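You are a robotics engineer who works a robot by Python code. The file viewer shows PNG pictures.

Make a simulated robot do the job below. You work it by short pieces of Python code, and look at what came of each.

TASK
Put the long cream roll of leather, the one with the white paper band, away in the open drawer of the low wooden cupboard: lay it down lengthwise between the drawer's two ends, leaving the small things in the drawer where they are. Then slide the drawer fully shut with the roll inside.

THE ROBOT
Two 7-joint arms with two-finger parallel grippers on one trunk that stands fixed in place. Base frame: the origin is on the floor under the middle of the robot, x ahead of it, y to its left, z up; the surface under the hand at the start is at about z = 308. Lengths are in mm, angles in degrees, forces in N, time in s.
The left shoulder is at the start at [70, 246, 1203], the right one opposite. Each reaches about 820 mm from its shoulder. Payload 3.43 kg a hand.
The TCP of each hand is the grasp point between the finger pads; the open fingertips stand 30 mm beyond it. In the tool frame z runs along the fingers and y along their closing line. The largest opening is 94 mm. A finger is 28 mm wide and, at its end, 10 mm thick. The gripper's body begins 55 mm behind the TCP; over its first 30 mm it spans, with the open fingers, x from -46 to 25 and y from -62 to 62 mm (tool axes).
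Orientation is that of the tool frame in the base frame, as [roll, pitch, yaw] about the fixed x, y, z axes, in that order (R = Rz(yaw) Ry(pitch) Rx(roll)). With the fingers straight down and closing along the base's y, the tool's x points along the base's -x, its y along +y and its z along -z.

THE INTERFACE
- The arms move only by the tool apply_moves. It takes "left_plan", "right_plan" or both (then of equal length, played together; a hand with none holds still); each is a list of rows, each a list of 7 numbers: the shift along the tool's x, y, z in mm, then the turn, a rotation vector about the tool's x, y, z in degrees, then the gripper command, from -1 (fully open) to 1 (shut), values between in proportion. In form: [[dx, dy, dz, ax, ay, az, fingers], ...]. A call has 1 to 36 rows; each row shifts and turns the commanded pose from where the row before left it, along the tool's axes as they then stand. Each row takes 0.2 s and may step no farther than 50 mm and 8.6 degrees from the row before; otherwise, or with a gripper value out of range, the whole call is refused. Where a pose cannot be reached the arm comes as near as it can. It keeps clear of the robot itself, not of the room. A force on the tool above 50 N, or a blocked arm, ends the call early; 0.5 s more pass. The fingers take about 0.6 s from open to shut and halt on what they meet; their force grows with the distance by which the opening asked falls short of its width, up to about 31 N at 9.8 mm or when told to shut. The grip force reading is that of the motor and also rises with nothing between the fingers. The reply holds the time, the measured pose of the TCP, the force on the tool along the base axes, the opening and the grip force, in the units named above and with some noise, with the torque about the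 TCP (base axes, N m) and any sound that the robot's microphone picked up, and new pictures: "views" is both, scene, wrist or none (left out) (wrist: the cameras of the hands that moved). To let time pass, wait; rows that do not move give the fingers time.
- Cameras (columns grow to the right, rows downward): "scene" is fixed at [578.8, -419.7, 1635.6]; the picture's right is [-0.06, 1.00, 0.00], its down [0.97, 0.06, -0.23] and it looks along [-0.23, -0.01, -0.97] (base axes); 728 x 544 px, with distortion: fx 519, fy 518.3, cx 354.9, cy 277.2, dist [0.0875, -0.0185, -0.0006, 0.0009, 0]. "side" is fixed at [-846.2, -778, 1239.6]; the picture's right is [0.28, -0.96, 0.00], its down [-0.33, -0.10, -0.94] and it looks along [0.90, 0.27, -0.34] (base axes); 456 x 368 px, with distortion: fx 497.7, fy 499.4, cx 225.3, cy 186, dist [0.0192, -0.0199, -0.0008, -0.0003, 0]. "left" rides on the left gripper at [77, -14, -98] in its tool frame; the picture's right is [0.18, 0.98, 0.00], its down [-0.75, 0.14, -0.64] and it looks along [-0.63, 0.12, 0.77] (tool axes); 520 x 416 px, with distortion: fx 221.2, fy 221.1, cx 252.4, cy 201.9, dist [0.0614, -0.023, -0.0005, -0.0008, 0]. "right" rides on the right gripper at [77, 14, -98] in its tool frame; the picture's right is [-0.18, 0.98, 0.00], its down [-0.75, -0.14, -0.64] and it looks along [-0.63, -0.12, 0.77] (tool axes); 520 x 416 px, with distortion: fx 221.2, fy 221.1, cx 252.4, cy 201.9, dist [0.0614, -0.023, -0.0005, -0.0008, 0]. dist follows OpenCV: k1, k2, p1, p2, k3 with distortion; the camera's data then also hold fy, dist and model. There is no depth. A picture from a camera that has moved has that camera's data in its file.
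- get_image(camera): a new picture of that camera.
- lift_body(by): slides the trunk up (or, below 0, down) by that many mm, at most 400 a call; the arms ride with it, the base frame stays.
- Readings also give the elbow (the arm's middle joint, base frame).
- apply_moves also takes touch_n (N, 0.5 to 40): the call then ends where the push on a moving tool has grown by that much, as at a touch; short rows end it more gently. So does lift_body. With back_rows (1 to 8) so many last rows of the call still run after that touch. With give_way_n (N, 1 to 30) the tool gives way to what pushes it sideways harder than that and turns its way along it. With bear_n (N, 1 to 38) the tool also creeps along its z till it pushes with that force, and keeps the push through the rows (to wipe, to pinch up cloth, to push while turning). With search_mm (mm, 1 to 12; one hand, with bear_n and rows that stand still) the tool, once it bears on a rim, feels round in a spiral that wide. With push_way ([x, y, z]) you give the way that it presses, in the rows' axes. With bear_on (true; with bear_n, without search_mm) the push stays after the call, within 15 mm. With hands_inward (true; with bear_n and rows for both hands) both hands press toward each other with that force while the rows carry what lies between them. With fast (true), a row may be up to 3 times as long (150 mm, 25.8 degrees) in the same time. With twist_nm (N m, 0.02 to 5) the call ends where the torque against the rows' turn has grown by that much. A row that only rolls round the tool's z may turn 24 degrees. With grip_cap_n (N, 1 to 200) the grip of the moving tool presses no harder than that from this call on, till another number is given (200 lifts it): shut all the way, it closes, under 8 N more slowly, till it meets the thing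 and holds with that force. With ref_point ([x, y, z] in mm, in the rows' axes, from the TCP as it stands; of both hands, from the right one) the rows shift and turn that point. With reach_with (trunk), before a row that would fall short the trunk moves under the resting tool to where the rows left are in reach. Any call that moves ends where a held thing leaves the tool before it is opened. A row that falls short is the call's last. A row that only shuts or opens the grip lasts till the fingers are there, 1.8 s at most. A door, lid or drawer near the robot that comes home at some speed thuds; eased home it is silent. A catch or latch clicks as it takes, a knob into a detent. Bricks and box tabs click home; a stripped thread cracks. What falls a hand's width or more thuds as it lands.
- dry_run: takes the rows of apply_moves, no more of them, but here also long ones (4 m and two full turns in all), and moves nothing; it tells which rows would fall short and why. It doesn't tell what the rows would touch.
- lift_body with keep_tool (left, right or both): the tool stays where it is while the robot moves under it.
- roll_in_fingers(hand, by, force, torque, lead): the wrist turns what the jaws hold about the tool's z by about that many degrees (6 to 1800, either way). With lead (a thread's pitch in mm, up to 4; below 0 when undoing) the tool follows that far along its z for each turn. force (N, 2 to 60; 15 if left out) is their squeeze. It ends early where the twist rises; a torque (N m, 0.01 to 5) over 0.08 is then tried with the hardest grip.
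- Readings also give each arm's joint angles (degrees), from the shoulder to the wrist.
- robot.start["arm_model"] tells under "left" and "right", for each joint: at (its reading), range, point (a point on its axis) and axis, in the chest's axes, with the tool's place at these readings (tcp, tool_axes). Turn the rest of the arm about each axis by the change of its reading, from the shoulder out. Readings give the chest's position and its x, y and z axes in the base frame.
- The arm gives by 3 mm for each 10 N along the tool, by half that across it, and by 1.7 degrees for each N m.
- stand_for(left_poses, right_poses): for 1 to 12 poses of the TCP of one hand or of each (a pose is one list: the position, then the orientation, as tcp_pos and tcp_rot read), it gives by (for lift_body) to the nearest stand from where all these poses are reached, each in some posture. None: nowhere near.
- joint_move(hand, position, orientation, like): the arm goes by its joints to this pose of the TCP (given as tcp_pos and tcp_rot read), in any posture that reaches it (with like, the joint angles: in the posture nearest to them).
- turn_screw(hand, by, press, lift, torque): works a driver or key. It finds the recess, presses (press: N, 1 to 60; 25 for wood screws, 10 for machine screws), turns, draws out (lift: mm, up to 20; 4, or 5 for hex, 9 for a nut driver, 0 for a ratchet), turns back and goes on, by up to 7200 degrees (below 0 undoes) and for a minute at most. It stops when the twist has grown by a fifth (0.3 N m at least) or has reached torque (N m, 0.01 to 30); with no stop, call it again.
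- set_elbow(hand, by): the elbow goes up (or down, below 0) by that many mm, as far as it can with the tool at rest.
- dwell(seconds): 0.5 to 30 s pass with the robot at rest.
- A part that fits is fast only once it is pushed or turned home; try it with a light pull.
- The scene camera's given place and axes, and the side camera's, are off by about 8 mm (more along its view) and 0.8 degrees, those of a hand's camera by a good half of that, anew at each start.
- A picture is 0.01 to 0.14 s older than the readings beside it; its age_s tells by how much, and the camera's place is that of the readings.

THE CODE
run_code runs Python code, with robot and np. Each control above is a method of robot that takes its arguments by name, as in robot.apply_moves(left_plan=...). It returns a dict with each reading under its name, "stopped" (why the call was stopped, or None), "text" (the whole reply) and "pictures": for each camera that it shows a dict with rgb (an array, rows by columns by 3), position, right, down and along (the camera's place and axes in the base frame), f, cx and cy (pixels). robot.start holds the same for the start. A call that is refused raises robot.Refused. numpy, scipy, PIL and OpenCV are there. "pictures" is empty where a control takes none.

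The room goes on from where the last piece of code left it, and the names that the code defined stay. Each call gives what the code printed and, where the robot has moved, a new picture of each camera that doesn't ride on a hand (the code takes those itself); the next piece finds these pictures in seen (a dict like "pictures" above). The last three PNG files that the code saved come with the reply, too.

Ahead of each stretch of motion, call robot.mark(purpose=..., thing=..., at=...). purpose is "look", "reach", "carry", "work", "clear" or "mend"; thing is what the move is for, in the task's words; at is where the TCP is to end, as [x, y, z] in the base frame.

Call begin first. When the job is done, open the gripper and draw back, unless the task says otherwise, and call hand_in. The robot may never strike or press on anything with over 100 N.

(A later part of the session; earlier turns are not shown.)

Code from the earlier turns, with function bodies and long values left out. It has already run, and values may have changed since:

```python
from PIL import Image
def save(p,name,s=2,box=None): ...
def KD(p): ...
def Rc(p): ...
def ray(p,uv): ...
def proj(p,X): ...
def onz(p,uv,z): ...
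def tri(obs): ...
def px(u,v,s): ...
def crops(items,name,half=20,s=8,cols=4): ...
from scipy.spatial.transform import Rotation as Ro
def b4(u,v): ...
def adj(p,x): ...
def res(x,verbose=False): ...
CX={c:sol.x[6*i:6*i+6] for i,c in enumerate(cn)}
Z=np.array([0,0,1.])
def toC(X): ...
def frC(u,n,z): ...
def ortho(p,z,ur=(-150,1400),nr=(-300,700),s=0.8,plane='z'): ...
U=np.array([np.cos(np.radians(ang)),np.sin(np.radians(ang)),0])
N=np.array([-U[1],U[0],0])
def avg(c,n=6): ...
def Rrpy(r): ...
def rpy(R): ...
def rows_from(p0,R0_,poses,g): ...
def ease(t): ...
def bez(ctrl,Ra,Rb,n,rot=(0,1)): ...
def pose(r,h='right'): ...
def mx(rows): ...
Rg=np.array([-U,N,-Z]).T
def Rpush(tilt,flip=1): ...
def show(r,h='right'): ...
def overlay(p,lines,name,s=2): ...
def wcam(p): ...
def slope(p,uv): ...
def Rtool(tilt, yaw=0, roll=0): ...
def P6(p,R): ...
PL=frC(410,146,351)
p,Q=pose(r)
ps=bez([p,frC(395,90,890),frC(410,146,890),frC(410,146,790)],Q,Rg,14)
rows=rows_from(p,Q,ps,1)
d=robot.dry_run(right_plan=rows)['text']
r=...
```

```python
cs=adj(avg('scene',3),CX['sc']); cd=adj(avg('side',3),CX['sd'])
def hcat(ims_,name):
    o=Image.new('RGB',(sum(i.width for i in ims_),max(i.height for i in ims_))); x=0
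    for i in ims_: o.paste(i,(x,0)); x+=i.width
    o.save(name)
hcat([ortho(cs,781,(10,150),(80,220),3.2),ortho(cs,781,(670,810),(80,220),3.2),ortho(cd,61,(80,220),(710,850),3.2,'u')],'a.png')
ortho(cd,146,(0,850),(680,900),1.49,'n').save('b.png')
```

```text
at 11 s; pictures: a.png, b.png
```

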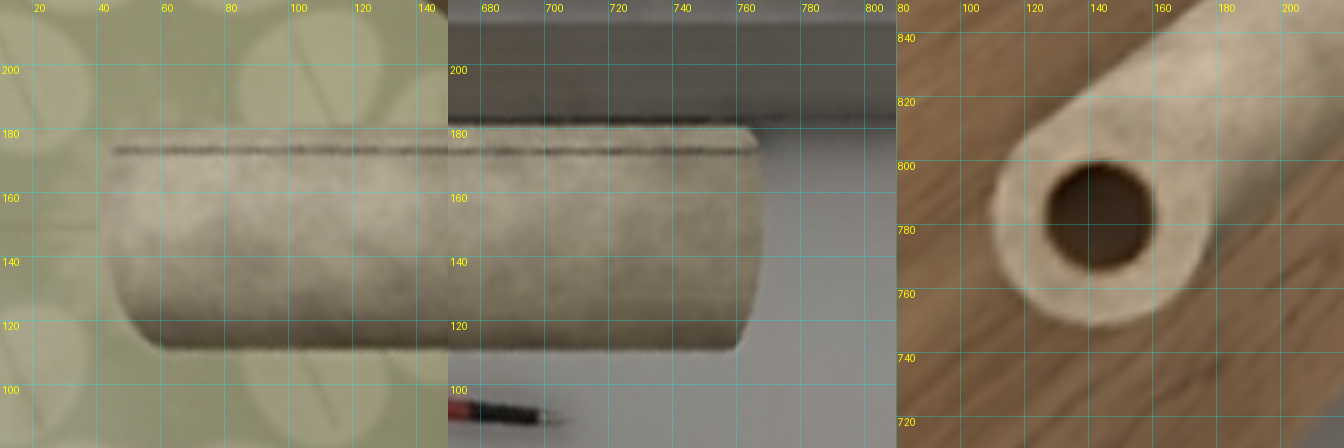

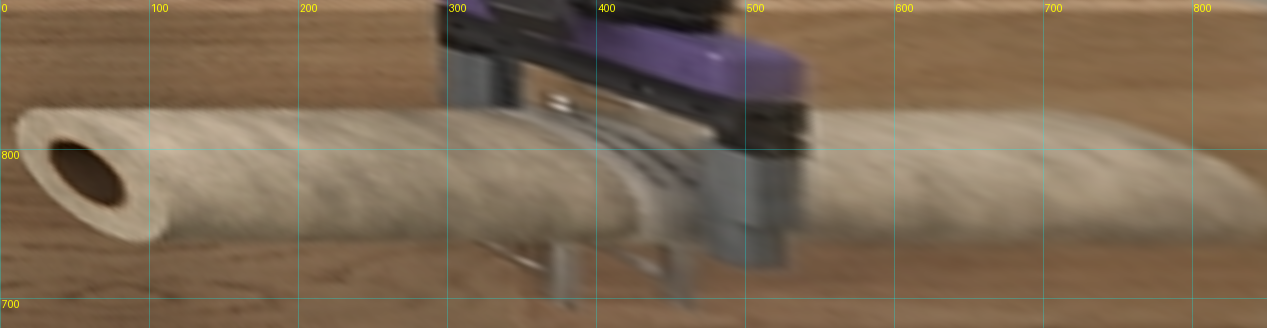

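```python
robot.mark(purpose='carry',thing='cream roll of leather',at=[float(x) for x in PL])
r=robot.lift_body(by=-400); show(r)
cs=adj(avg('scene',4),CX['sc']); cd=adj(avg('side',3),CX['sd']); cl=adj(avg('left',3),CX['L'])
zc=r['right_tcp_pos'][2]-8
hcat([ortho(cs,zc,(0,200),(60,260),3.2),ortho(cs,zc,(620,820),(60,260),3.2)],'a.png')
save(cl,'b.png',2); save(cd,'c.png',4,(80,160,380,368))
```

```text
stopped None | C [410.1 146.6 389.9] rot [179.8, -0.2, -134.8] F(u,n,z) [ 0.6 -0.3 -9.5] T [ 0.01 -0.02 -0.01] w 70.3 gf 30.8
  joints [115.2, -2.3, -17.2, 117.2, -92.7, 19.0, 32.4] elbow [467. 230. 903.] chest [-0.3, -0.8, 804.1] left [783. 248. 668.]
at 16 s; pictures: scene, side, a.png, b.png, c.png
```

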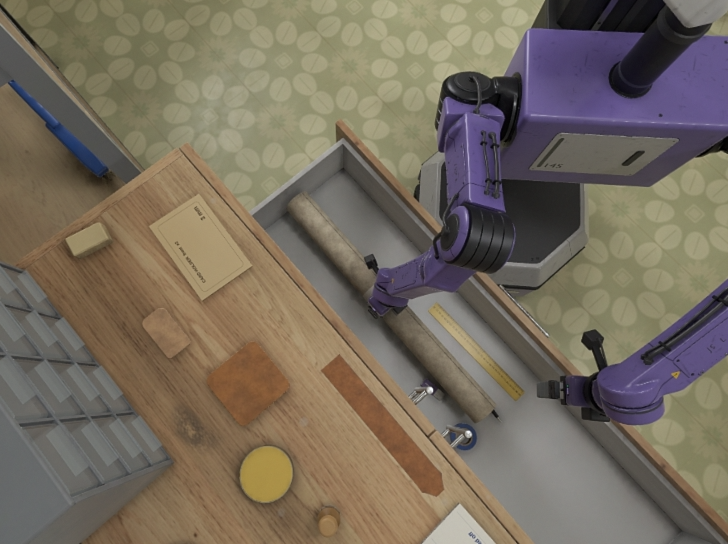

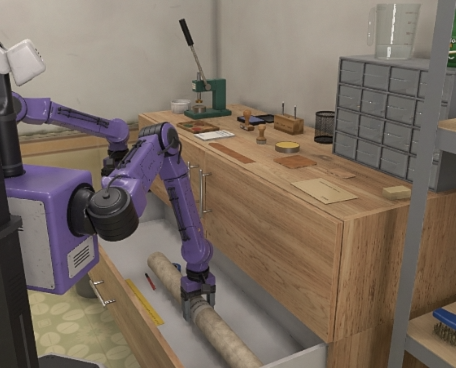

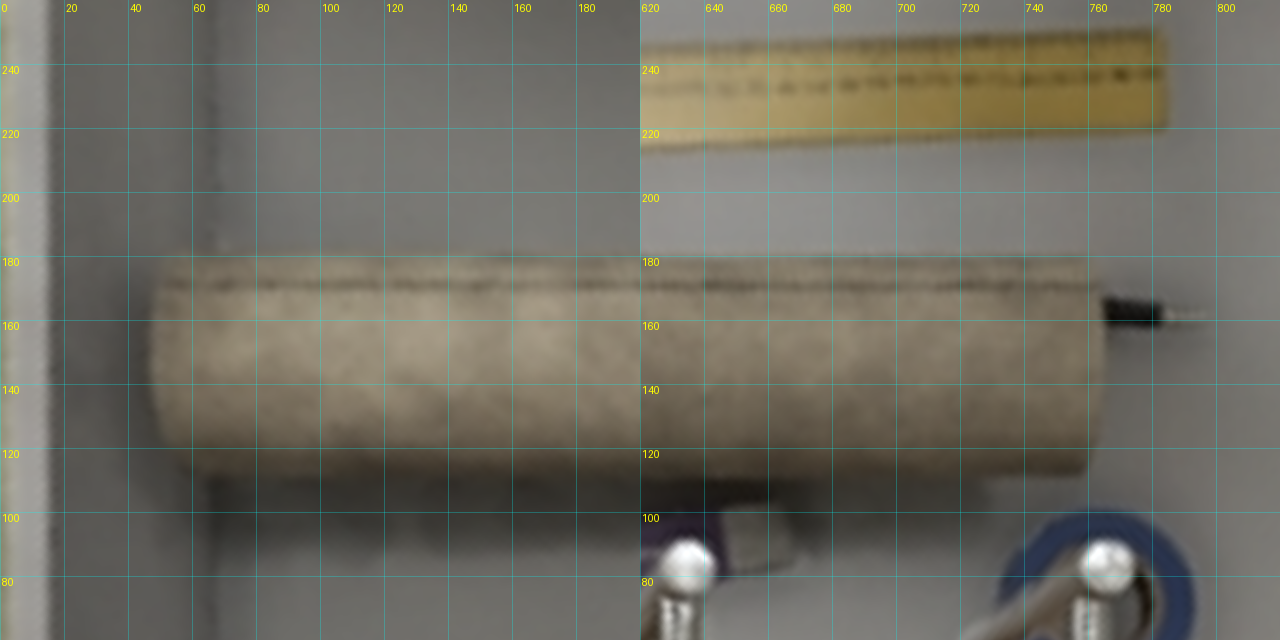

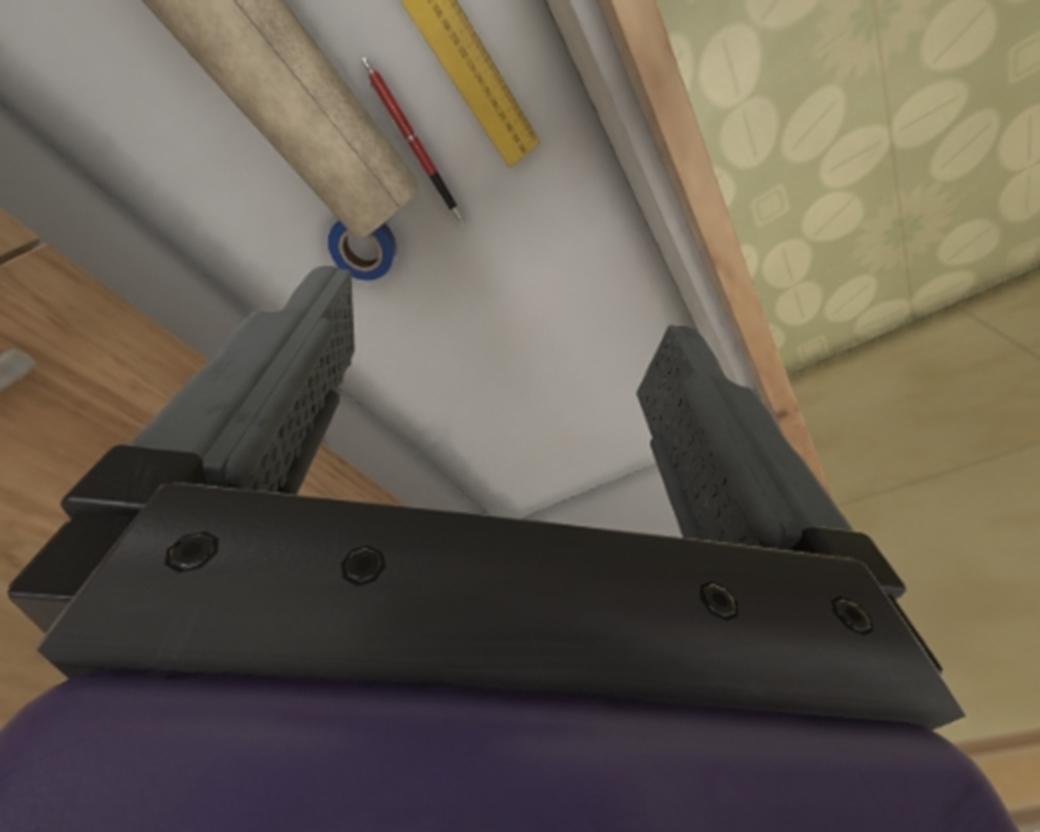

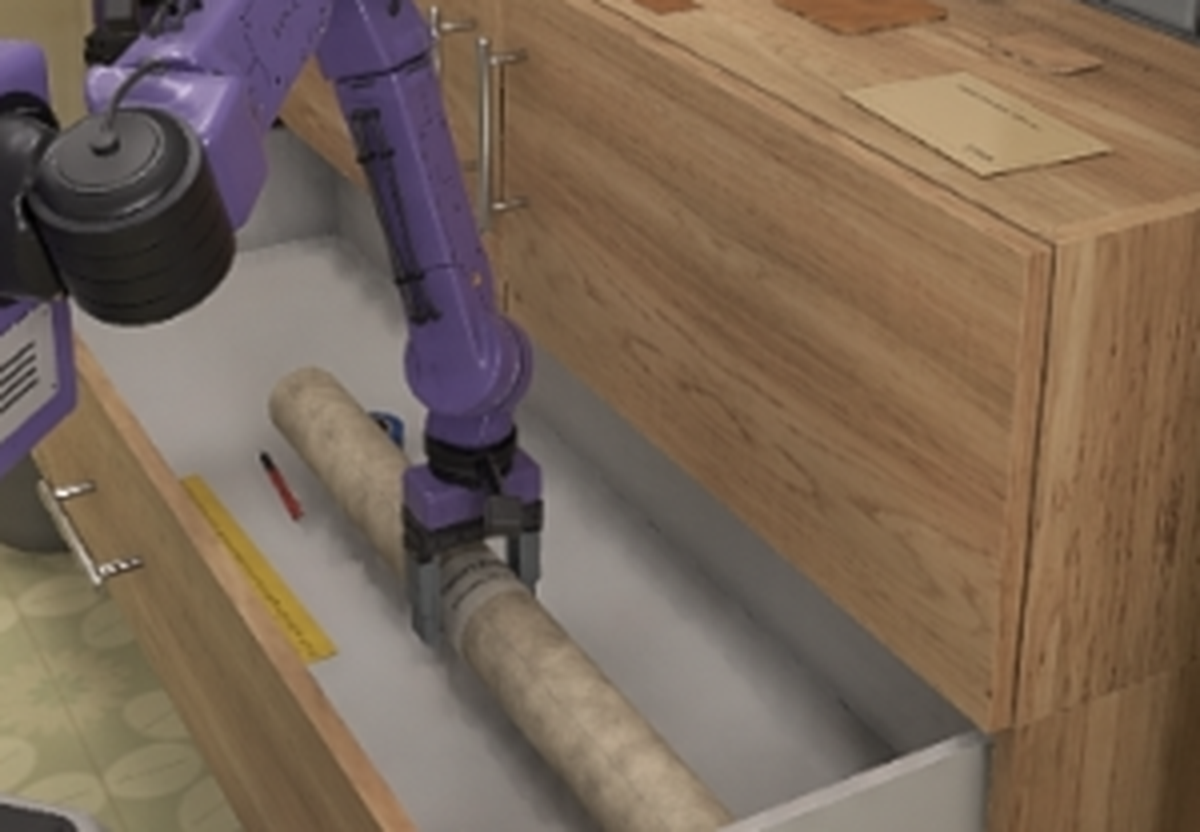

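```python
cl_before=cl
robot.mark(purpose='carry',thing='cream roll of leather',at=[float(x) for x in PL])
p,Q=pose(r)
dz=np.cumsum([5,5,5,5,5,4,3,2,2,1.5,1.5,1.5,1.5,1.5,1.5,1.5])
rows=rows_from(p,Q,[(p-d*Z,Q) for d in dz],1)
r=robot.apply_moves(right_plan=rows,touch_n=7,views='none'); show(r)
cl=adj(avg('left',3),CX['L']); cd=adj(avg('side',3),CX['sd']); cs=adj(avg('scene',3),CX['sc'])
hcat([ortho(cl_before,314,(590,830),(30,290),2.9),ortho(cl,314,(590,830),(30,290),2.9)],'a.png')
ortho(cd,146,(0,850),(250,470),1.49,'n').save('b.png')
hcat([ortho(cs,342,(0,200),(60,260),3.2),ortho(cs,342,(600,820),(60,260),3.2)],'c.png')
```

```text
stopped stopped in row 15 (right hand): the force on the tool changed by as much as was asked; the commanded pose now lies on the row's line, as far along as the tool got | C [410.3 146.4 350.5] rot [179.8, -0.1, -135.0] F(u,n,z) [ 0.5 -0.1 -8.8] T [ 0.04  0.11 -0.03] w 70.3 gf 30.8
  joints [107.5, -1.0, -16.1, 111.4, -84.1, 18.4, 25.3] elbow [471. 215. 865.] chest [-0.5, -0.7, 803.9] left [783. 248. 668.]
at 20 s; pictures: scene, side, a.png, b.png, c.png
```

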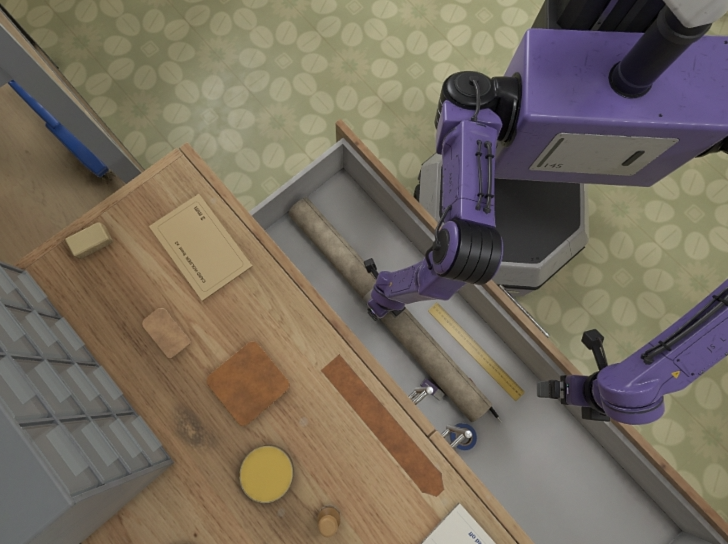

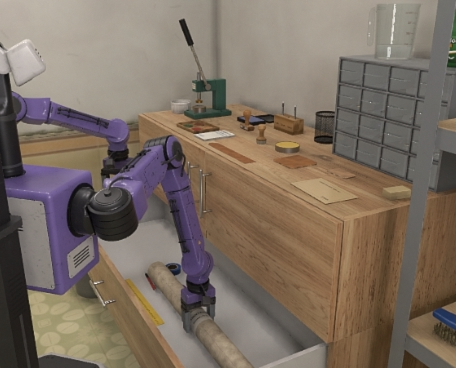

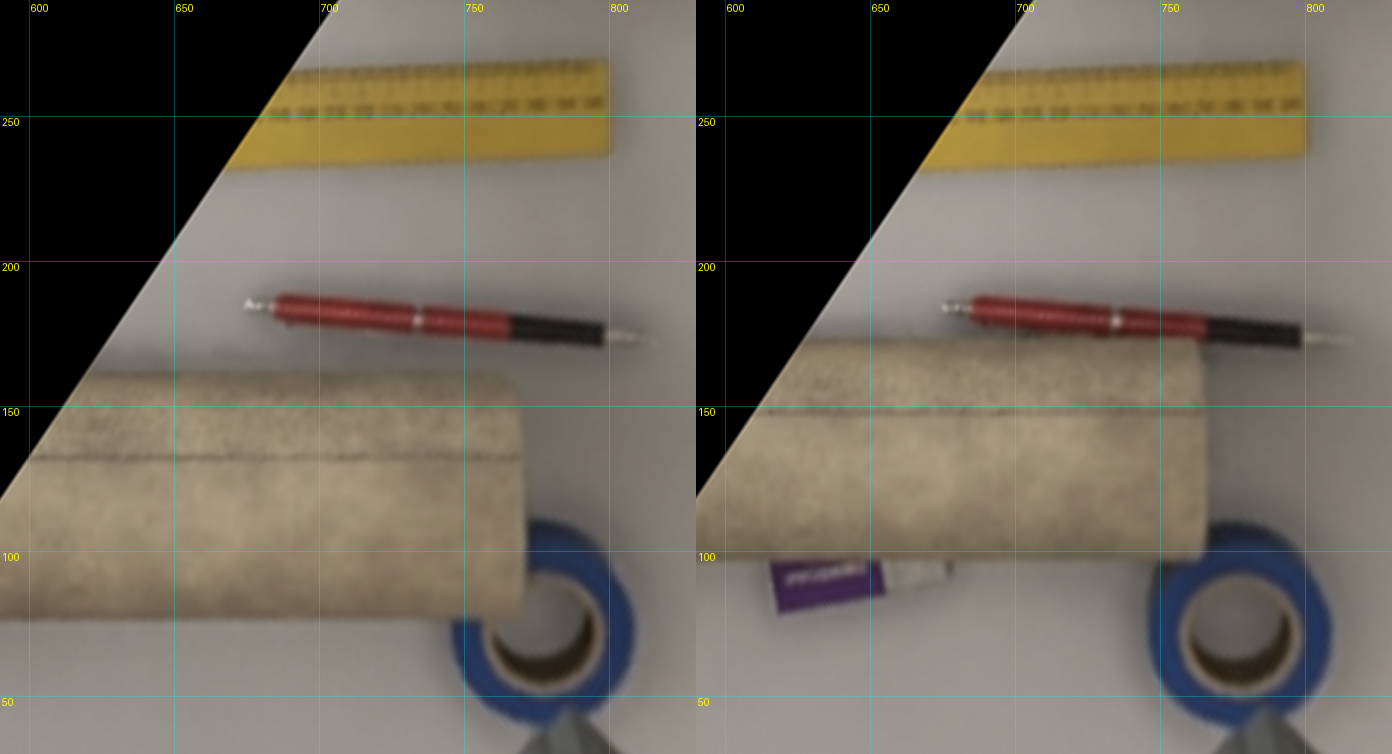

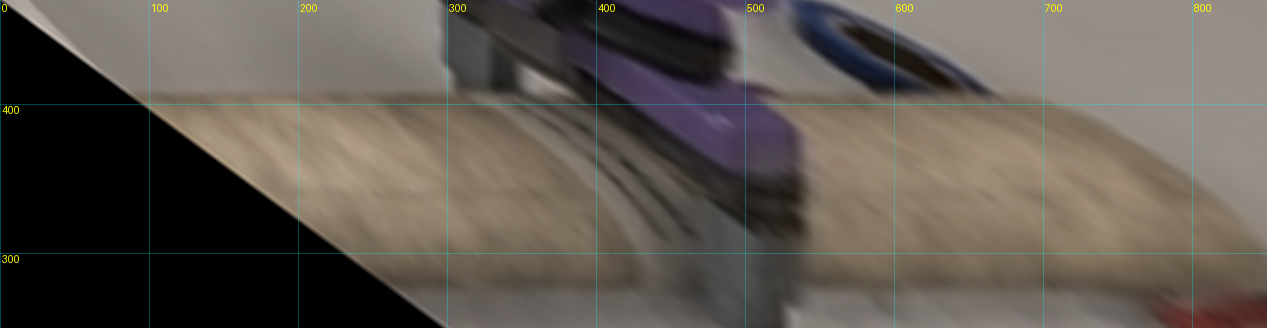

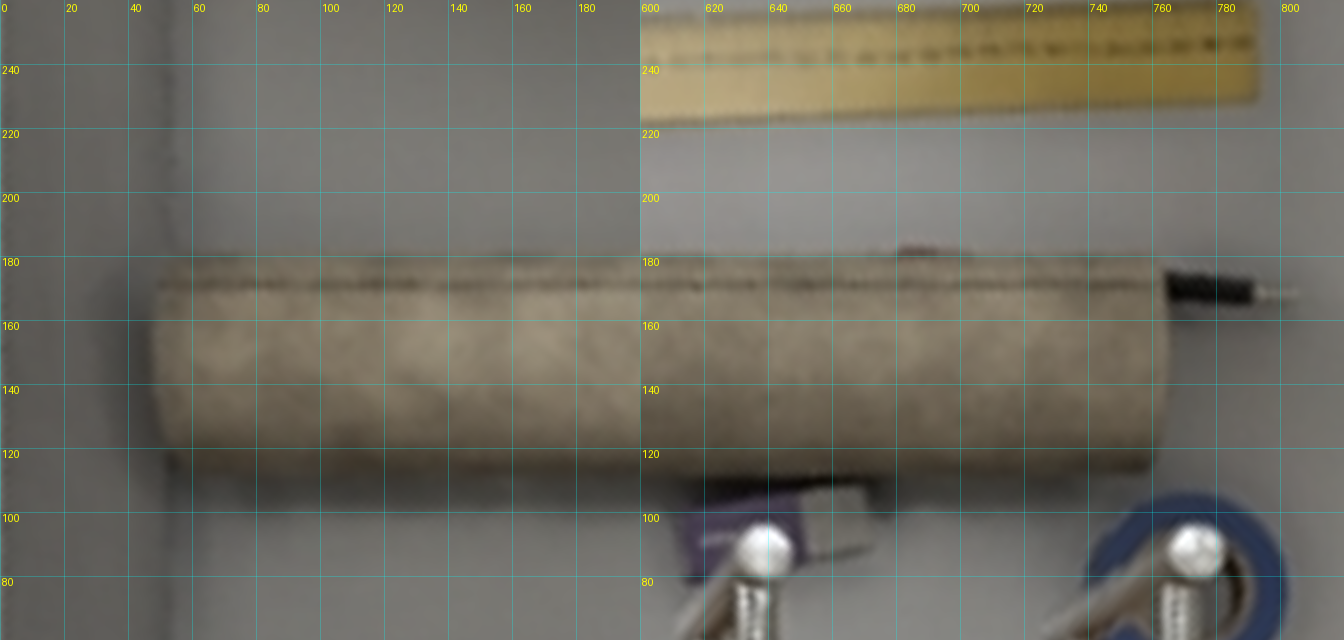

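```python
robot.mark(purpose='clear',thing='cream roll of leather',at=[float(x) for x in frC(410,146,349)])
r=robot.apply_moves(right_plan=[[0,0,1,0,0,0,1],[0,0,.6,0,0,0,-.4],[0,0,0,0,0,0,-.65],[0,0,0,0,0,0,-1]],views='wrist'); show(r)
save(r['pictures']['right'],'a.png',2)
cl=adj(avg('left',3),CX['L']); ortho(cl,314,(590,830),(30,290),2.9).save('b.png')
def gcmd(w): return 1-2*w/94
TILT=50; Rh=Rtool(TILT); zh=Rh[:,2]
BAR=frC(612,387,381); H=BAR-15*zh; PRE=BAR-70*zh
p,Q=pose(r)
ctrl=[p,frC(410,146,520),frC(410,146,640),frC(560,300,640),frC(612,470,600),frC(612,480,470),PRE]
ps=bez(ctrl,Q,Rh,24,(.35,.92))
for q,R in ps: print(toC(q).round(0),'tip',toC(q+30*R[:,2]).round(0),'wrist',toC(q-190*R[:,2]).round(0),(q-190*R[:,2]).round(0))
rows=rows_from(p,Q,ps,-1); print(mx(rows))
more=[(H,Rh)]+[(H-d*N,Rh) for d in np.linspace(40,352,9)]
print(robot.dry_run(right_plan=rows_from(p,Q,ps+more,-1))['text'])
```

```text
stopped None | C [408.6 147.4 348.1] rot [179.8, -0.1, -135.0] F(u,n,z) [ 0.2 -1.6 -0.6] T [0.06 0.01 0.  ] w 94.1 gf 0.1
  joints [107.1, -0.9, -16.1, 111.0, -83.8, 18.5, 25.0] elbow [471. 216. 862.] chest [0.5, -0.7, 804.2] left [782. 249. 668.]
[409. 147. 351.] tip [409. 147. 321.] wrist [409. 147. 541.] [ 359. -342.  541.]
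[409. 147. 359.] tip [409. 147. 329.] wrist [409. 147. 549.] [ 359. -342.  549.]
[409. 147. 373.] tip [409. 147. 343.] wrist [409. 147. 563.] [ 359. -342.  563.]
[409. 147. 392.] tip [409. 147. 362.] wrist [409. 147. 582.] [ 360. -341.  582.]
[410. 148. 415.] tip [410. 148. 385.] wrist [410. 147. 605.] [ 360. -340.  605.]
[412. 149. 443.] tip [412. 150. 413.] wrist [412. 149. 633.] [ 360. -338.  633.]
[416. 154. 475.] tip [416. 154. 445.] wrist [416. 153. 665.] [ 360. -332.  665.]
[423. 162. 508.] tip [423. 162. 478.] wrist [424. 161. 698.] [ 359. -321.  698.]
[436. 177. 541.] tip [436. 177. 511.] wrist [436. 177. 731.] [ 357. -301.  731.]
[454. 201. 568.] tip [454. 200. 538.] wrist [455. 206. 758.] [ 350. -268.  758.]
[477. 231. 586.] tip [476. 229. 556.] wrist [477. 245. 776.] [ 338. -224.  776.]
[500. 265. 595.] tip [500. 261. 565.] wrist [500. 291. 783.] [ 321. -175.  783.]
[523. 301. 596.] tip [523. 294. 567.] wrist [523. 342. 781.] [ 302. -122.  781.]
[545. 336. 590.] tip [545. 327. 562.] wrist [545. 395. 771.] [280. -70. 771.]
[564. 370. 578.] tip [564. 358. 551.] wrist [564. 446. 753.] [257. -21. 753.]
[580. 400. 561.] tip [580. 385. 535.] wrist [580. 493. 727.] [236.  24. 727.]
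[593. 425. 540.] tip [593. 408. 515.] wrist [593. 533. 696.] [216.  62. 696.]
[602. 443. 515.] tip [602. 424. 492.] wrist [602. 564. 661.] [201.  90. 661.]
[608. 453. 489.] tip [608. 432. 468.] wrist [608. 585. 626.] [190. 109. 626.]
[611. 455. 466.] tip [611. 433. 446.] wrist [611. 595. 595.] [185. 118. 595.]
[612. 452. 448.] tip [612. 430. 428.] wrist [612. 596. 572.] [185. 120. 572.]
[612. 447. 435.] tip [612. 424. 416.] wrist [612. 593. 557.] [187. 117. 557.]
[612. 442. 428.] tip [612. 419. 409.] wrist [612. 588. 550.] [191. 114. 550.]
[612. 441. 426.] tip [612. 418. 407.] wrist [612. 586. 548.] [192. 113. 548.]
(np.float64(42.5), np.float64(5.7))
right hand would fall short: row 16 (row 16: the arm would meet the robot's body; short by 37.0 mm and 6.0 degrees; another posture of the arm reaches the last pose; with reach_with the robot looks for a place from which the rows are in reach)
at 21 s; pictures: scene, side, a.png, b.png
```

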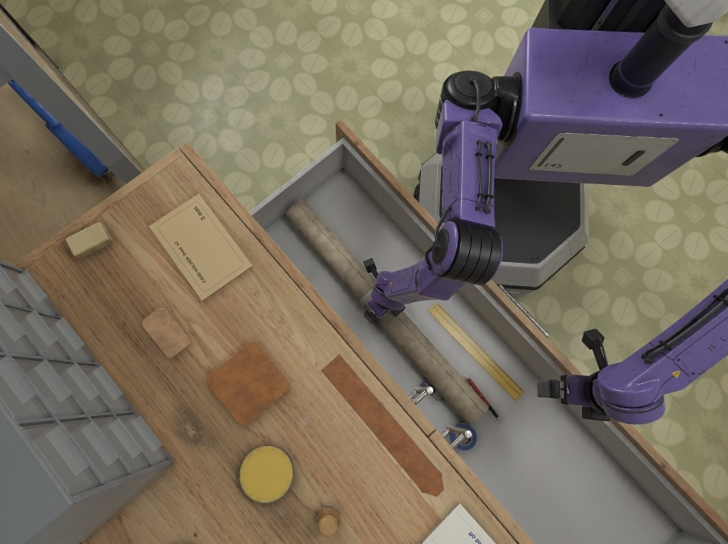

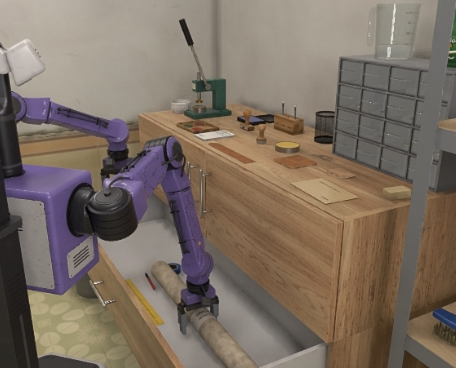

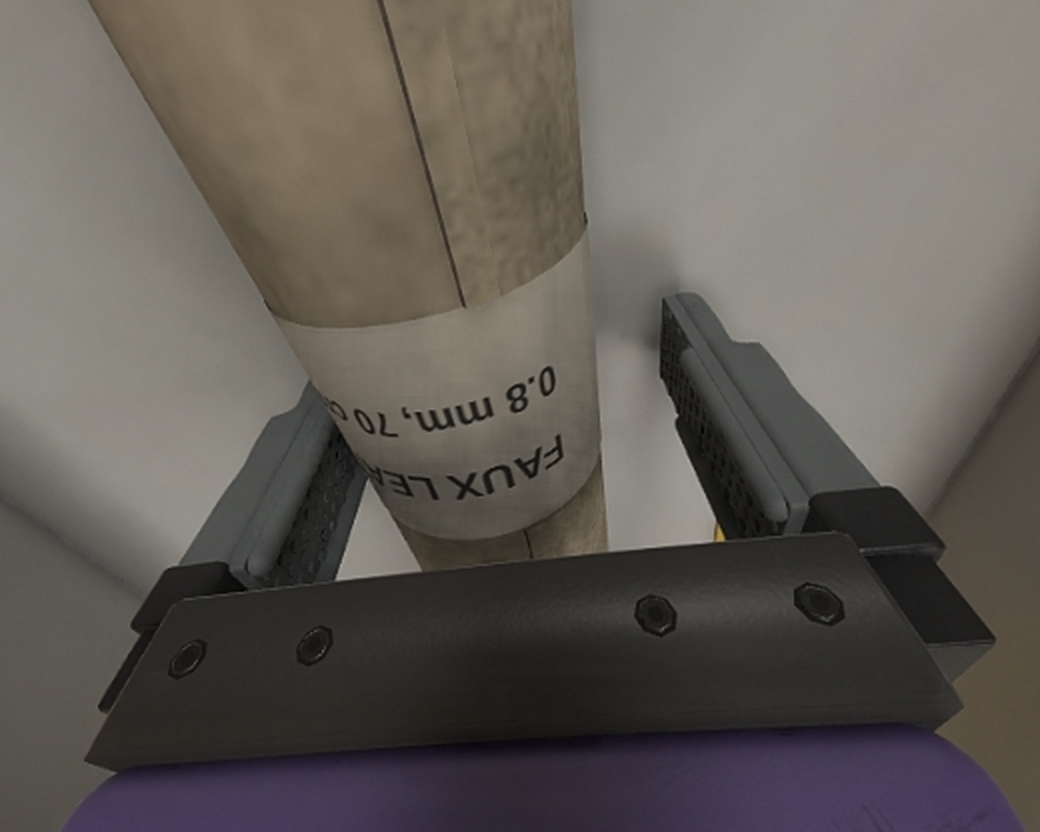

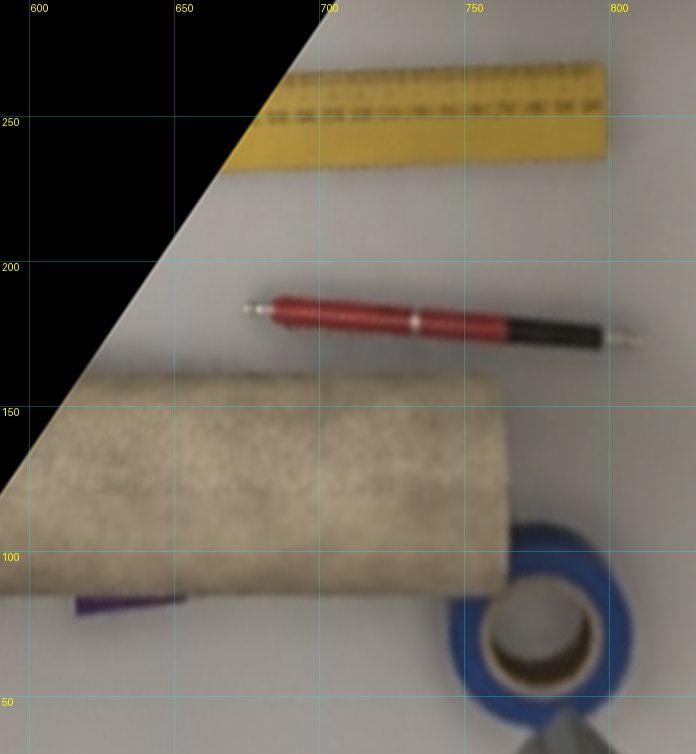

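```python
w2=wcam(avg('right',3)); cl=adj(avg('left',3),CX['L']); cs=adj(avg('scene',4),CX['sc']); cd=adj(avg('side',3),CX['sd'])
save(w2,'a.png',2)
hcat([ortho(cl,314,(590,830),(30,290),2.9),ortho(cs,314,(590,830),(30,290),2.9)],'b.png')
hcat([ortho(cs,342,(0,200),(60,260),3.2),ortho(cs,342,(600,820),(60,260),3.2)],'c.png')
w1=wcam(r['pictures']['right'])
aL=[slope(w1,px(*q,2)) for q in [(89,0),(266,303),(421,570)]]; aR=[slope(w1,px(*q,2)) for q in [(571,3),(586,220),(607,548)]]
print(np.round(aL,1),np.round(aR,1)); a1,a2=np.mean(aL),np.mean(aR)
D=34/np.sin(np.radians((a2-a1)/2)); m=np.radians((a1+a2)/2); c=toC(w1['position'])
print([c[1]+D*np.sin(m),c[2]-D*np.cos(m)]); print(r['text'])
```

```text
[-33.3 -33.5 -33.7] [6.5 6.7 6.3]
[np.float64(137.9180509839292), np.float64(339.4430013839775)]
t: 21.4
left_tcp_pos: [550.8, -5.3, 667.7]
left_tcp_rot: [-180.0, 0.0, 179.9]
left_contact_force: [-0.7, -0.6, -0.1]
left_mean force: [0.08, 0.08, -0.22]
left_ft_torque: [-0.01, 0.02, 0.0]
left_width: 93.8
left_gripper_force: 0.1
left_joint angles: [129.1, -5.7, 38.8, 70.3, -6.1, -78.8, 64.9]
left_elbow: [307.0, 196.3, 967.9]
right_tcp_pos: [358.4, -341.4, 348.1]
right_tcp_rot: [179.8, -0.1, -135.0]
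right_contact_force: [1.3, -1.0, -0.6]
right_mean force: [-0.08, 0.22, 0.03]
right_ft_torque: [0.04, 0.05, 0.0]
right_width: 94.1
right_gripper_force: 0.1
right_joint angles: [107.1, -0.9, -16.1, 111.0, -83.8, 18.5, 25.0]
right_elbow: [354.5, -248.7, 862.3]
right joints allow a turn about the tool's z of: [360.0, -200.0]
trunk travel left (down, up): [-384.0, 456.0]
chest position: [0.5, -0.7, 804.2]
chest axes: [[1.0, 0.0, -0.0002], [0.0, 1.0, 0.0001], [0.0002, -0.0001, 1.0]]
at 21 s; pictures: a.png, b.png, c.png
```

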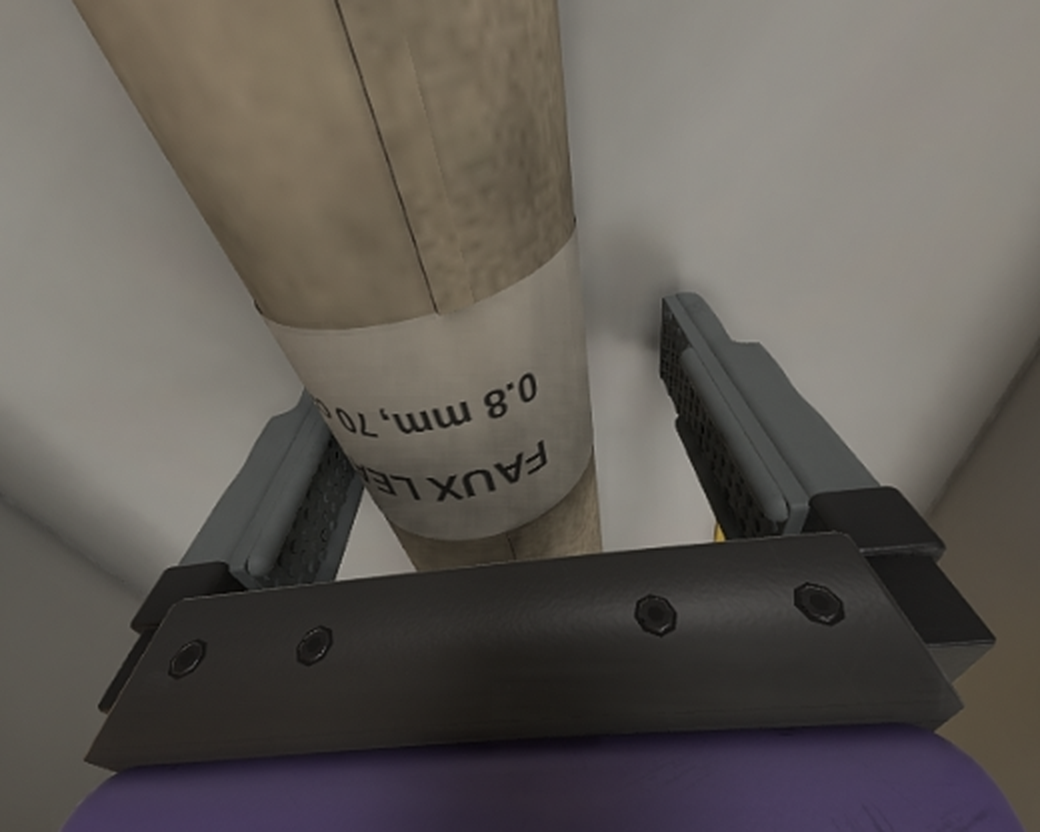

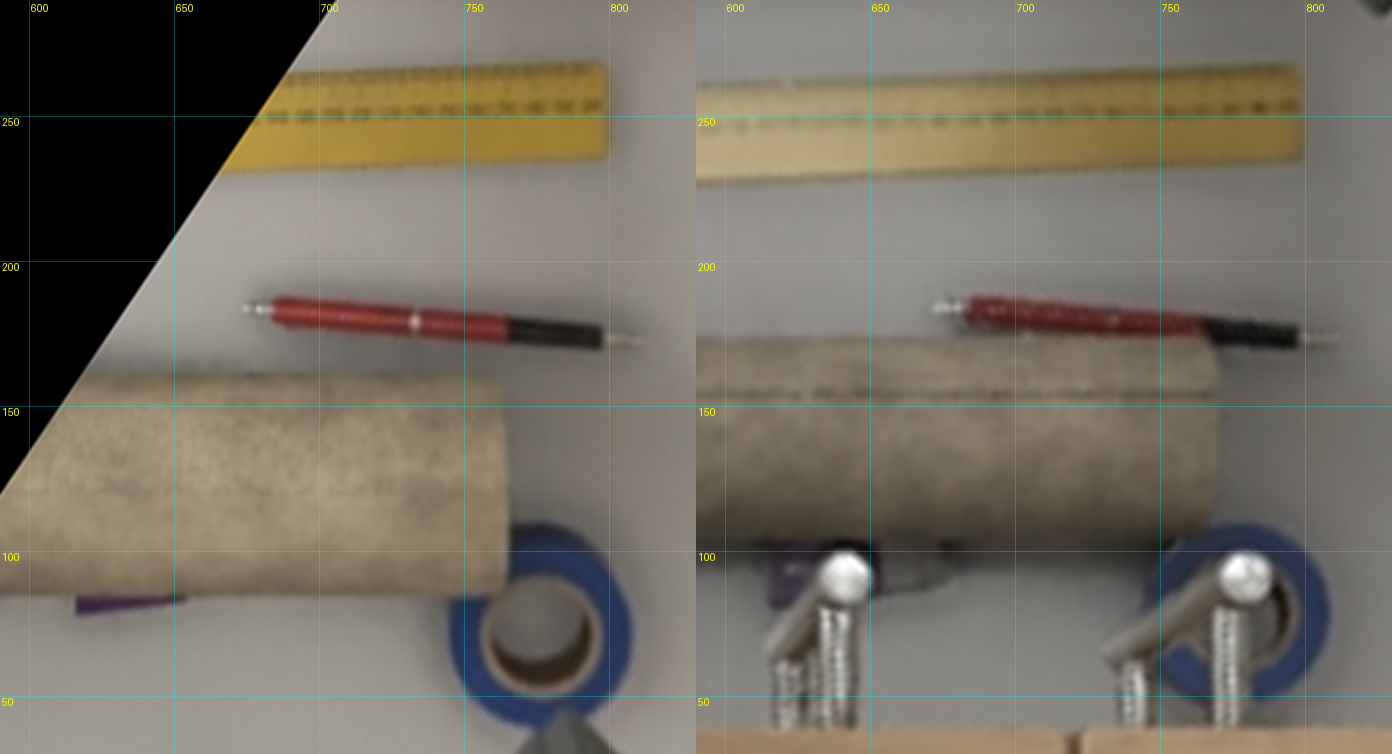

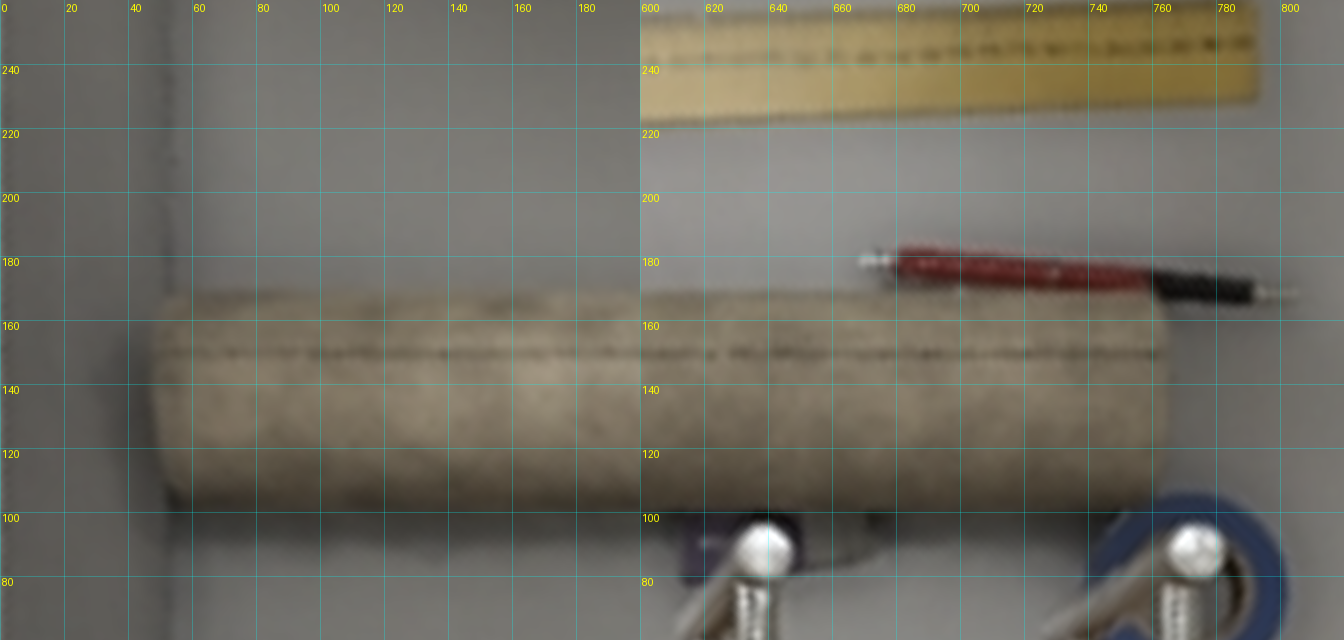

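```python
from scipy.interpolate import PchipInterpolator
def spline(wps,n,Q=None):
    # wps: rows of u,n,z,tilt ; eased along arc length
    w=np.array(wps,float); s=np.r_[0,np.cumsum(np.linalg.norm(np.diff(w[:,:3],axis=0),axis=1))]
    f=PchipInterpolator(s/s[-1],w); out=[]
    for i in range(1,n+1):
        x=f(ease(i/n)); out.append((frC(*x[:3]),Rtool(*x[3:])))
    return out
p,Q=pose(r); c0=toC(p)
def plan(u,t,tc):
    Rh=Rtool(t); zh=Rh[:,2]; BAR=frC(u,387,381); H=BAR-15*zh; PRE=BAR-62*zh; pc=toC(PRE)
    wps=[[*c0,0],[c0[0],143,368,0],[c0[0],143,420,0],[445,190,510,0],[u-70,320,540,tc*.6],[u-15,395,510,tc],[u,pc[1]-2,465,(t*2+tc)/3],[*pc,t]]
    return spline(wps,22),H,Rh
for u in (605,630,655):
    for t in (30,35,42):
        for tc in (10,22):
            ps,H,Rh=plan(u,t,tc)
            more=[(H,Rh)]+[(H-d*N,Rh) for d in np.linspace(40,352,9)]
            print(u,t,tc,robot.dry_run(right_plan=rows_from(p,Q,ps+more,-1))['text'][:170])
```

```text
605 30 10 right hand would fall short: row 16 (row 16: the arm would meet the robot's body; short by 26.0 mm and 1.0 degrees; another posture of the arm reaches the last pose; with
605 30 22 right hand would fall short: row 14 (row 14: the arm would meet the robot's body; short by 9.0 mm and 1.0 degrees; another posture of the arm reaches the last pose; with 
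605 35 10 right hand would fall short: row 16 (row 16: the arm would meet the robot's body; short by 29.0 mm and 2.0 degrees; another posture of the arm reaches the last pose; with
605 35 22 right hand would fall short: row 14 (row 14: the arm would meet the robot's body; short by 12.0 mm and 1.0 degrees; another posture of the arm reaches the last pose; with
605 42 10 right hand would fall short: row 15 (row 15: the arm would meet the robot's body; short by 7.0 mm and 0.0 degrees; another posture of the arm reaches the last pose; with 
605 42 22 right hand would fall short: row 14 (row 14: the arm would meet the robot's body; short by 18.0 mm and 1.0 degrees; another posture of the arm reaches the last pose; with
630 30 10 right hand would fall short: row 16 (row 16: the arm would meet the robot's body; short by 28.0 mm and 1.0 degrees; another posture of the arm reaches the last pose; with
630 30 22 right hand would fall short: row 15 (row 15: the arm would meet the robot's body; short by 37.0 mm and 3.0 degrees; another posture of the arm reaches the last pose; with
630 35 10 right hand would fall short: row 16 (row 16: the arm would meet the robot's body; short by 26.0 mm and 1.0 degrees; another posture of the arm reaches the last pose; with
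630 35 22 right hand would fall short: row 14 (row 14: the arm would meet the robot's body; short by 9.0 mm and 1.0 degrees; another posture of the arm reaches the last pose; with 
630 42 10 right hand would fall short: row 15 (row 15: the arm would meet the robot's body; short by 8.0 mm and 0.0 degrees; another posture of the arm reaches the last pose; with 
630 42 22 right hand would fall short: row 14 (row 14: the arm would meet the robot's body; short by 9.0 mm and 1.0 degrees; another posture of the arm reaches the last pose; with 
655 30 10 right hand would fall short: row 16 (row 16: the arm would meet the robot's body; short by 21.0 mm and 1.0 degrees; another posture of the arm reaches the last pose; with
655 30 22 right hand would fall short: row 15 (row 15: the arm would meet the robot's body; short by 38.0 mm and 3.0 degrees; another posture of the arm reaches the last pose; with
655 35 10 right hand would fall short: row 16 (row 16: the arm would meet the robot's body; short by 29.0 mm and 1.0 degrees; another posture of the arm reaches the last pose; with
655 35 22 right hand would fall short: row 15 (row 15: the arm would meet the robot's body; short by 36.0 mm and 3.0 degrees; another posture of the arm reaches the last pose; with
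655 42 10 right hand would fall short: row 16 (row 16: the arm would meet the robot's body; short by 30.0 mm and 2.0 degrees; another posture of the arm reaches the last pose; with
655 42 22 right hand would fall short: row 15 (row 15: the arm would meet the robot's body; short by 37.0 mm and 3.0 degrees; another posture of the arm reaches the last pose; with
at 21 s; pictures: scene, side
```

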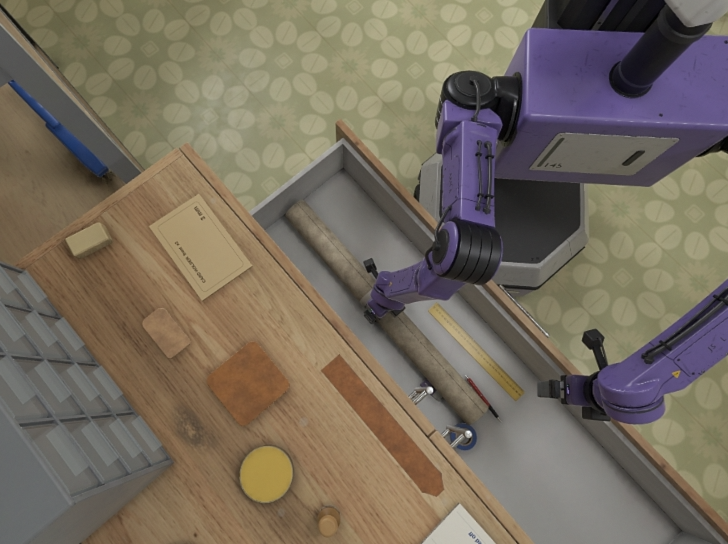

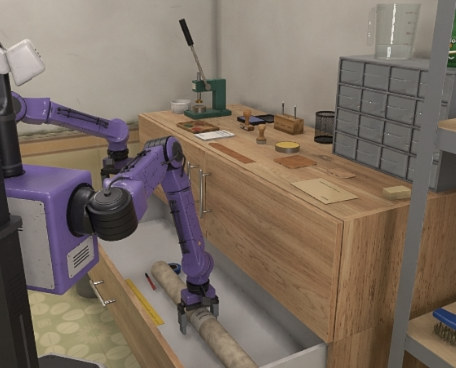

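```python
import re
def firstfail(ps,hand='right',start=None):
    p_,Q_=start or pose(r,hand)
    t=robot.dry_run(**{hand+'_plan':rows_from(p_,Q_,ps,-1)})['text']
    m=re.search(r'row (\d+)',t)
    return (None,t) if t.startswith('every') else (int(m.group(1))-1,t)
for u in (450,520,600,680):
    for t in (0,20,40):
        ps=[(frC(409,146,480),Rg),(frC(u,230,530),Rtool(t))]+[(frC(u,n,530),Rtool(t)) for n in range(240,480,10)]
        i,tx=firstfail(ps)
        if i is None: print(u,t,'ok'); continue
        q,R=ps[i]; print(u,t,toC(q).round(0),'wrist',toC(q-190*R[:,2]).round(0),(q-190*R[:,2]).round(0),tx[29:140])
for uv in [(500,180),(650,186)]: print([onz(cs,uv,z).round(0) for z in (620,650,680)])
for uv in [(529,28),(522,128)]: print([onz(cs,uv,z).round(0) for z in (860,900)])
o,d=ray(cd,(97,268)); print([(o+d*(y-o[1])/d[1]).round(0) for y in (-100,-130,-160)])
```

```text
450 0 [450. 270. 530.] wrist [450. 270. 720.] [ 301. -225.  720.] row 6, 7, 8, 9, 10, 11, 12, 13, 14, 15, 16, 17, 18, 19, 20, 21, 22, 23, 24, 25, 26 (row 6: joint 4 at its end (
450 20 [450. 230. 530.] wrist [450. 295. 709.] [ 283. -208.  709.] row 2, 3, 4, 5, 6, 7, 8, 9, 10, 11, 12, 13, 14, 15, 16, 17, 18, 19, 20, 21, 22, 23, 24, 25, 26 (row 2: joint 4 
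450 40 [450. 230. 530.] wrist [450. 352. 676.] [ 243. -167.  676.] row 2, 3, 4, 5, 6, 7, 8, 9, 10, 11, 12, 13, 14, 15, 16, 17, 18, 19, 20, 21, 22, 23, 24, 25, 26 (row 2: joint 4 
520 0 [520. 460. 530.] wrist [520. 460. 720.] [216. -42. 720.] row 25, 26 (row 25: the arm would meet the robot's body; short by 13.0 mm and 0.0 degrees; the last pose is in 
520 20 [520. 430. 530.] wrist [520. 495. 709.] [191. -17. 709.] row 22, 23, 24, 25, 26 (row 22: the arm would meet the robot's body; short by 9.0 mm and 0.0 degrees; the last 
520 40 [520. 390. 530.] wrist [520. 512. 676.] [179.  -5. 676.] row 18, 19, 20, 21, 22, 23, 24, 25, 26 (row 18: the arm would meet the robot's body; short by 5.0 mm and 0.0 de
600 0 [600. 450. 530.] wrist [600. 450. 720.] [280.   8. 720.] row 24 (row 24: the arm would meet the robot's body; short by 7.0 mm and 0.0 degrees; another posture of the ar
600 20 ok
600 40 [600. 470. 530.] wrist [600. 592. 676.] [179. 108. 676.] row 26 (row 26: the arm would meet the robot's body; short by 5.0 mm and 0.0 degrees; the last pose is in reach
680 0 [680. 450. 530.] wrist [680. 450. 720.] [336.  65. 720.] row 24 (row 24: the arm would meet the robot's body; short by 9.0 mm and 0.0 degrees; another posture of the ar
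680 20 ok
680 40 [680. 230. 530.] wrist [680. 352. 676.] [406.  -5. 676.] row 2 (row 2: the arm would meet the robot's body; short by 156.0 mm and 22.0 degrees; another posture of the a
[array([ 123., -133.,  620.]), array([ 136., -141.,  650.]), array([ 149., -149.,  680.])]
[array([116., 173., 620.]), array([130., 156., 650.]), array([143., 139., 680.])]
[array([ -48., -158.,  860.]), array([ -16., -171.,  900.])]
[array([ 136., -166.,  860.]), array([ 159., -179.,  900.])]
[array([ 219., -100.,  561.]), array([ 171., -130.,  591.]), array([ 124., -160.,  621.])]
at 21 s; pictures: scene, side
```

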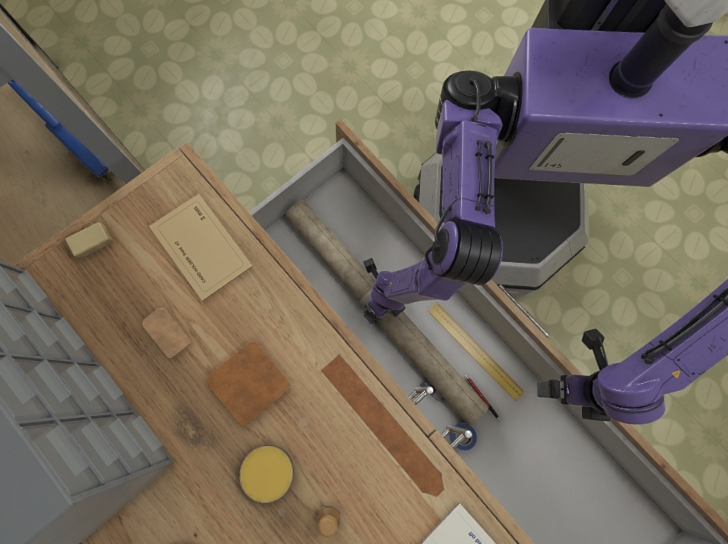

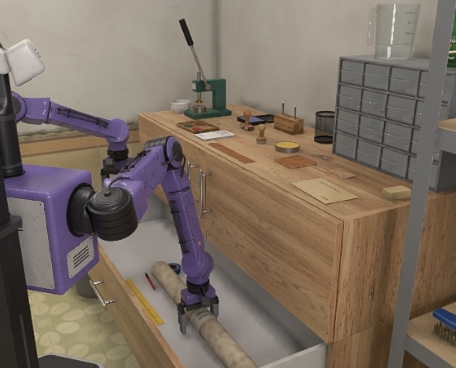

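```python
def plan(u,t,t1,tc,n=24):
    Rh=Rtool(t); zh=Rh[:,2]; BAR=frC(u,387,381); H=BAR-15*zh; PRE=BAR-62*zh; pc=toC(PRE)
    wps=[[*c0,0],[c0[0],143,368,0],[c0[0]+2,143,418,0],[470,170,490,t1*.55],[u-45,255,538,t1],[u-8,360,541,tc],[u,pc[1]-2,490,t],[*pc,t]]
    return spline(wps,n),H,Rh
for u in (605,630):
    for t in (35,42,50):
        for t1,tc in ((20,25),(30,33),(38,38),(45,45)):
            ps,H,Rh=plan(u,t,t1,tc)
            more=[(H,Rh)]+[(H-d*N,Rh) for d in np.linspace(35,357,11)]
            print(u,t,t1,tc,robot.dry_run(right_plan=rows_from(p,Q,ps+more,-1))['text'][:150])
```

```text
605 35 20 25 right hand would fall short: row 13 (row 13: the arm would meet the robot's body; short by 21.0 mm and 1.0 degrees; another posture of the arm reaches
605 35 30 33 right hand would fall short: row 10 (row 10: the arm would meet the robot's body; short by 12.0 mm and 2.0 degrees; another posture of the arm reaches
605 35 38 38 right hand would fall short: row 10 (row 10: the arm would meet the robot's body; short by 16.0 mm and 3.0 degrees; another posture of the arm reaches
605 35 45 45 right hand would fall short: row 10 (row 10: the arm would meet the robot's body; short by 17.0 mm and 3.0 degrees; another posture of the arm reaches
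605 42 20 25 right hand would fall short: row 13 (row 13: the arm would meet the robot's body; short by 10.0 mm and 1.0 degrees; another posture of the arm reaches
605 42 30 33 right hand would fall short: row 10 (row 10: the arm would meet the robot's body; short by 16.0 mm and 2.0 degrees; another posture of the arm reaches
605 42 38 38 right hand would fall short: row 10 (row 10: the arm would meet the robot's body; short by 19.0 mm and 3.0 degrees; another posture of the arm reaches
605 42 45 45 right hand would fall short: row 10 (row 10: the arm would meet the robot's body; short by 11.0 mm and 2.0 degrees; another posture of the arm reaches
605 50 20 25 right hand would fall short: row 15 (row 15: the arm would meet the robot's body; short by 22.0 mm and 1.0 degrees; another posture of the arm reaches
605 50 30 33 right hand would fall short: row 17 (row 17: the arm would meet the robot's body; short by 37.0 mm and 8.0 degrees; another posture of the arm reaches
605 50 38 38 right hand would fall short: row 10 (row 10: the arm would meet the robot's body; short by 24.0 mm and 4.0 degrees; another posture of the arm reaches
605 50 45 45 right hand would fall short: row 10 (row 10: the arm would meet the robot's body; short by 21.0 mm and 4.0 degrees; another posture of the arm reaches
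630 35 20 25 right hand would fall short: row 14 (row 14: the arm would meet the robot's body; short by 12.0 mm and 1.0 degrees; another posture of the arm reaches
630 35 30 33 every row is in reach
630 35 38 38 right hand would fall short: row 10 (row 10: the arm would meet the robot's body; short by 22.0 mm and 3.0 degrees; another posture of the arm reaches
630 35 45 45 right hand would fall short: row 10 (row 10: the arm would meet the robot's body; short by 19.0 mm and 4.0 degrees; another posture of the arm reaches
630 42 20 25 right hand would fall short: row 15 (row 15: the arm would meet the robot's body; short by 10.0 mm and 0.0 degrees; another posture of the arm reaches
630 42 30 33 right hand would fall short: row 10 (row 10: the arm would meet the robot's body; short by 23.0 mm and 3.0 degrees; another posture of the arm reaches
630 42 38 38 right hand would fall short: row 18 (row 18: the arm would meet the robot's body; short by 10.0 mm and 1.0 degrees; another posture of the arm reaches
630 42 45 45 every row is in reach
630 50 20 25 right hand would fall short: row 16 (row 16: the arm would meet the robot's body; short by 22.0 mm and 2.0 degrees; another posture of the arm reaches
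630 50 30 33 right hand would fall short: row 17 (row 17: the arm would meet the robot's body; short by 25.0 mm and 5.0 degrees; another posture of the arm reaches
630 50 38 38 right hand would fall short: row 10 (row 10: the arm would meet the robot's body; short by 27.0 mm and 4.0 degrees; another posture of the arm reaches
630 50 45 45 right hand would fall short: row 18 (row 18: the arm would meet the robot's body; short by 32.0 mm and 2.0 degrees; another posture of the arm reaches
at 21 s; pictures: scene, side
```

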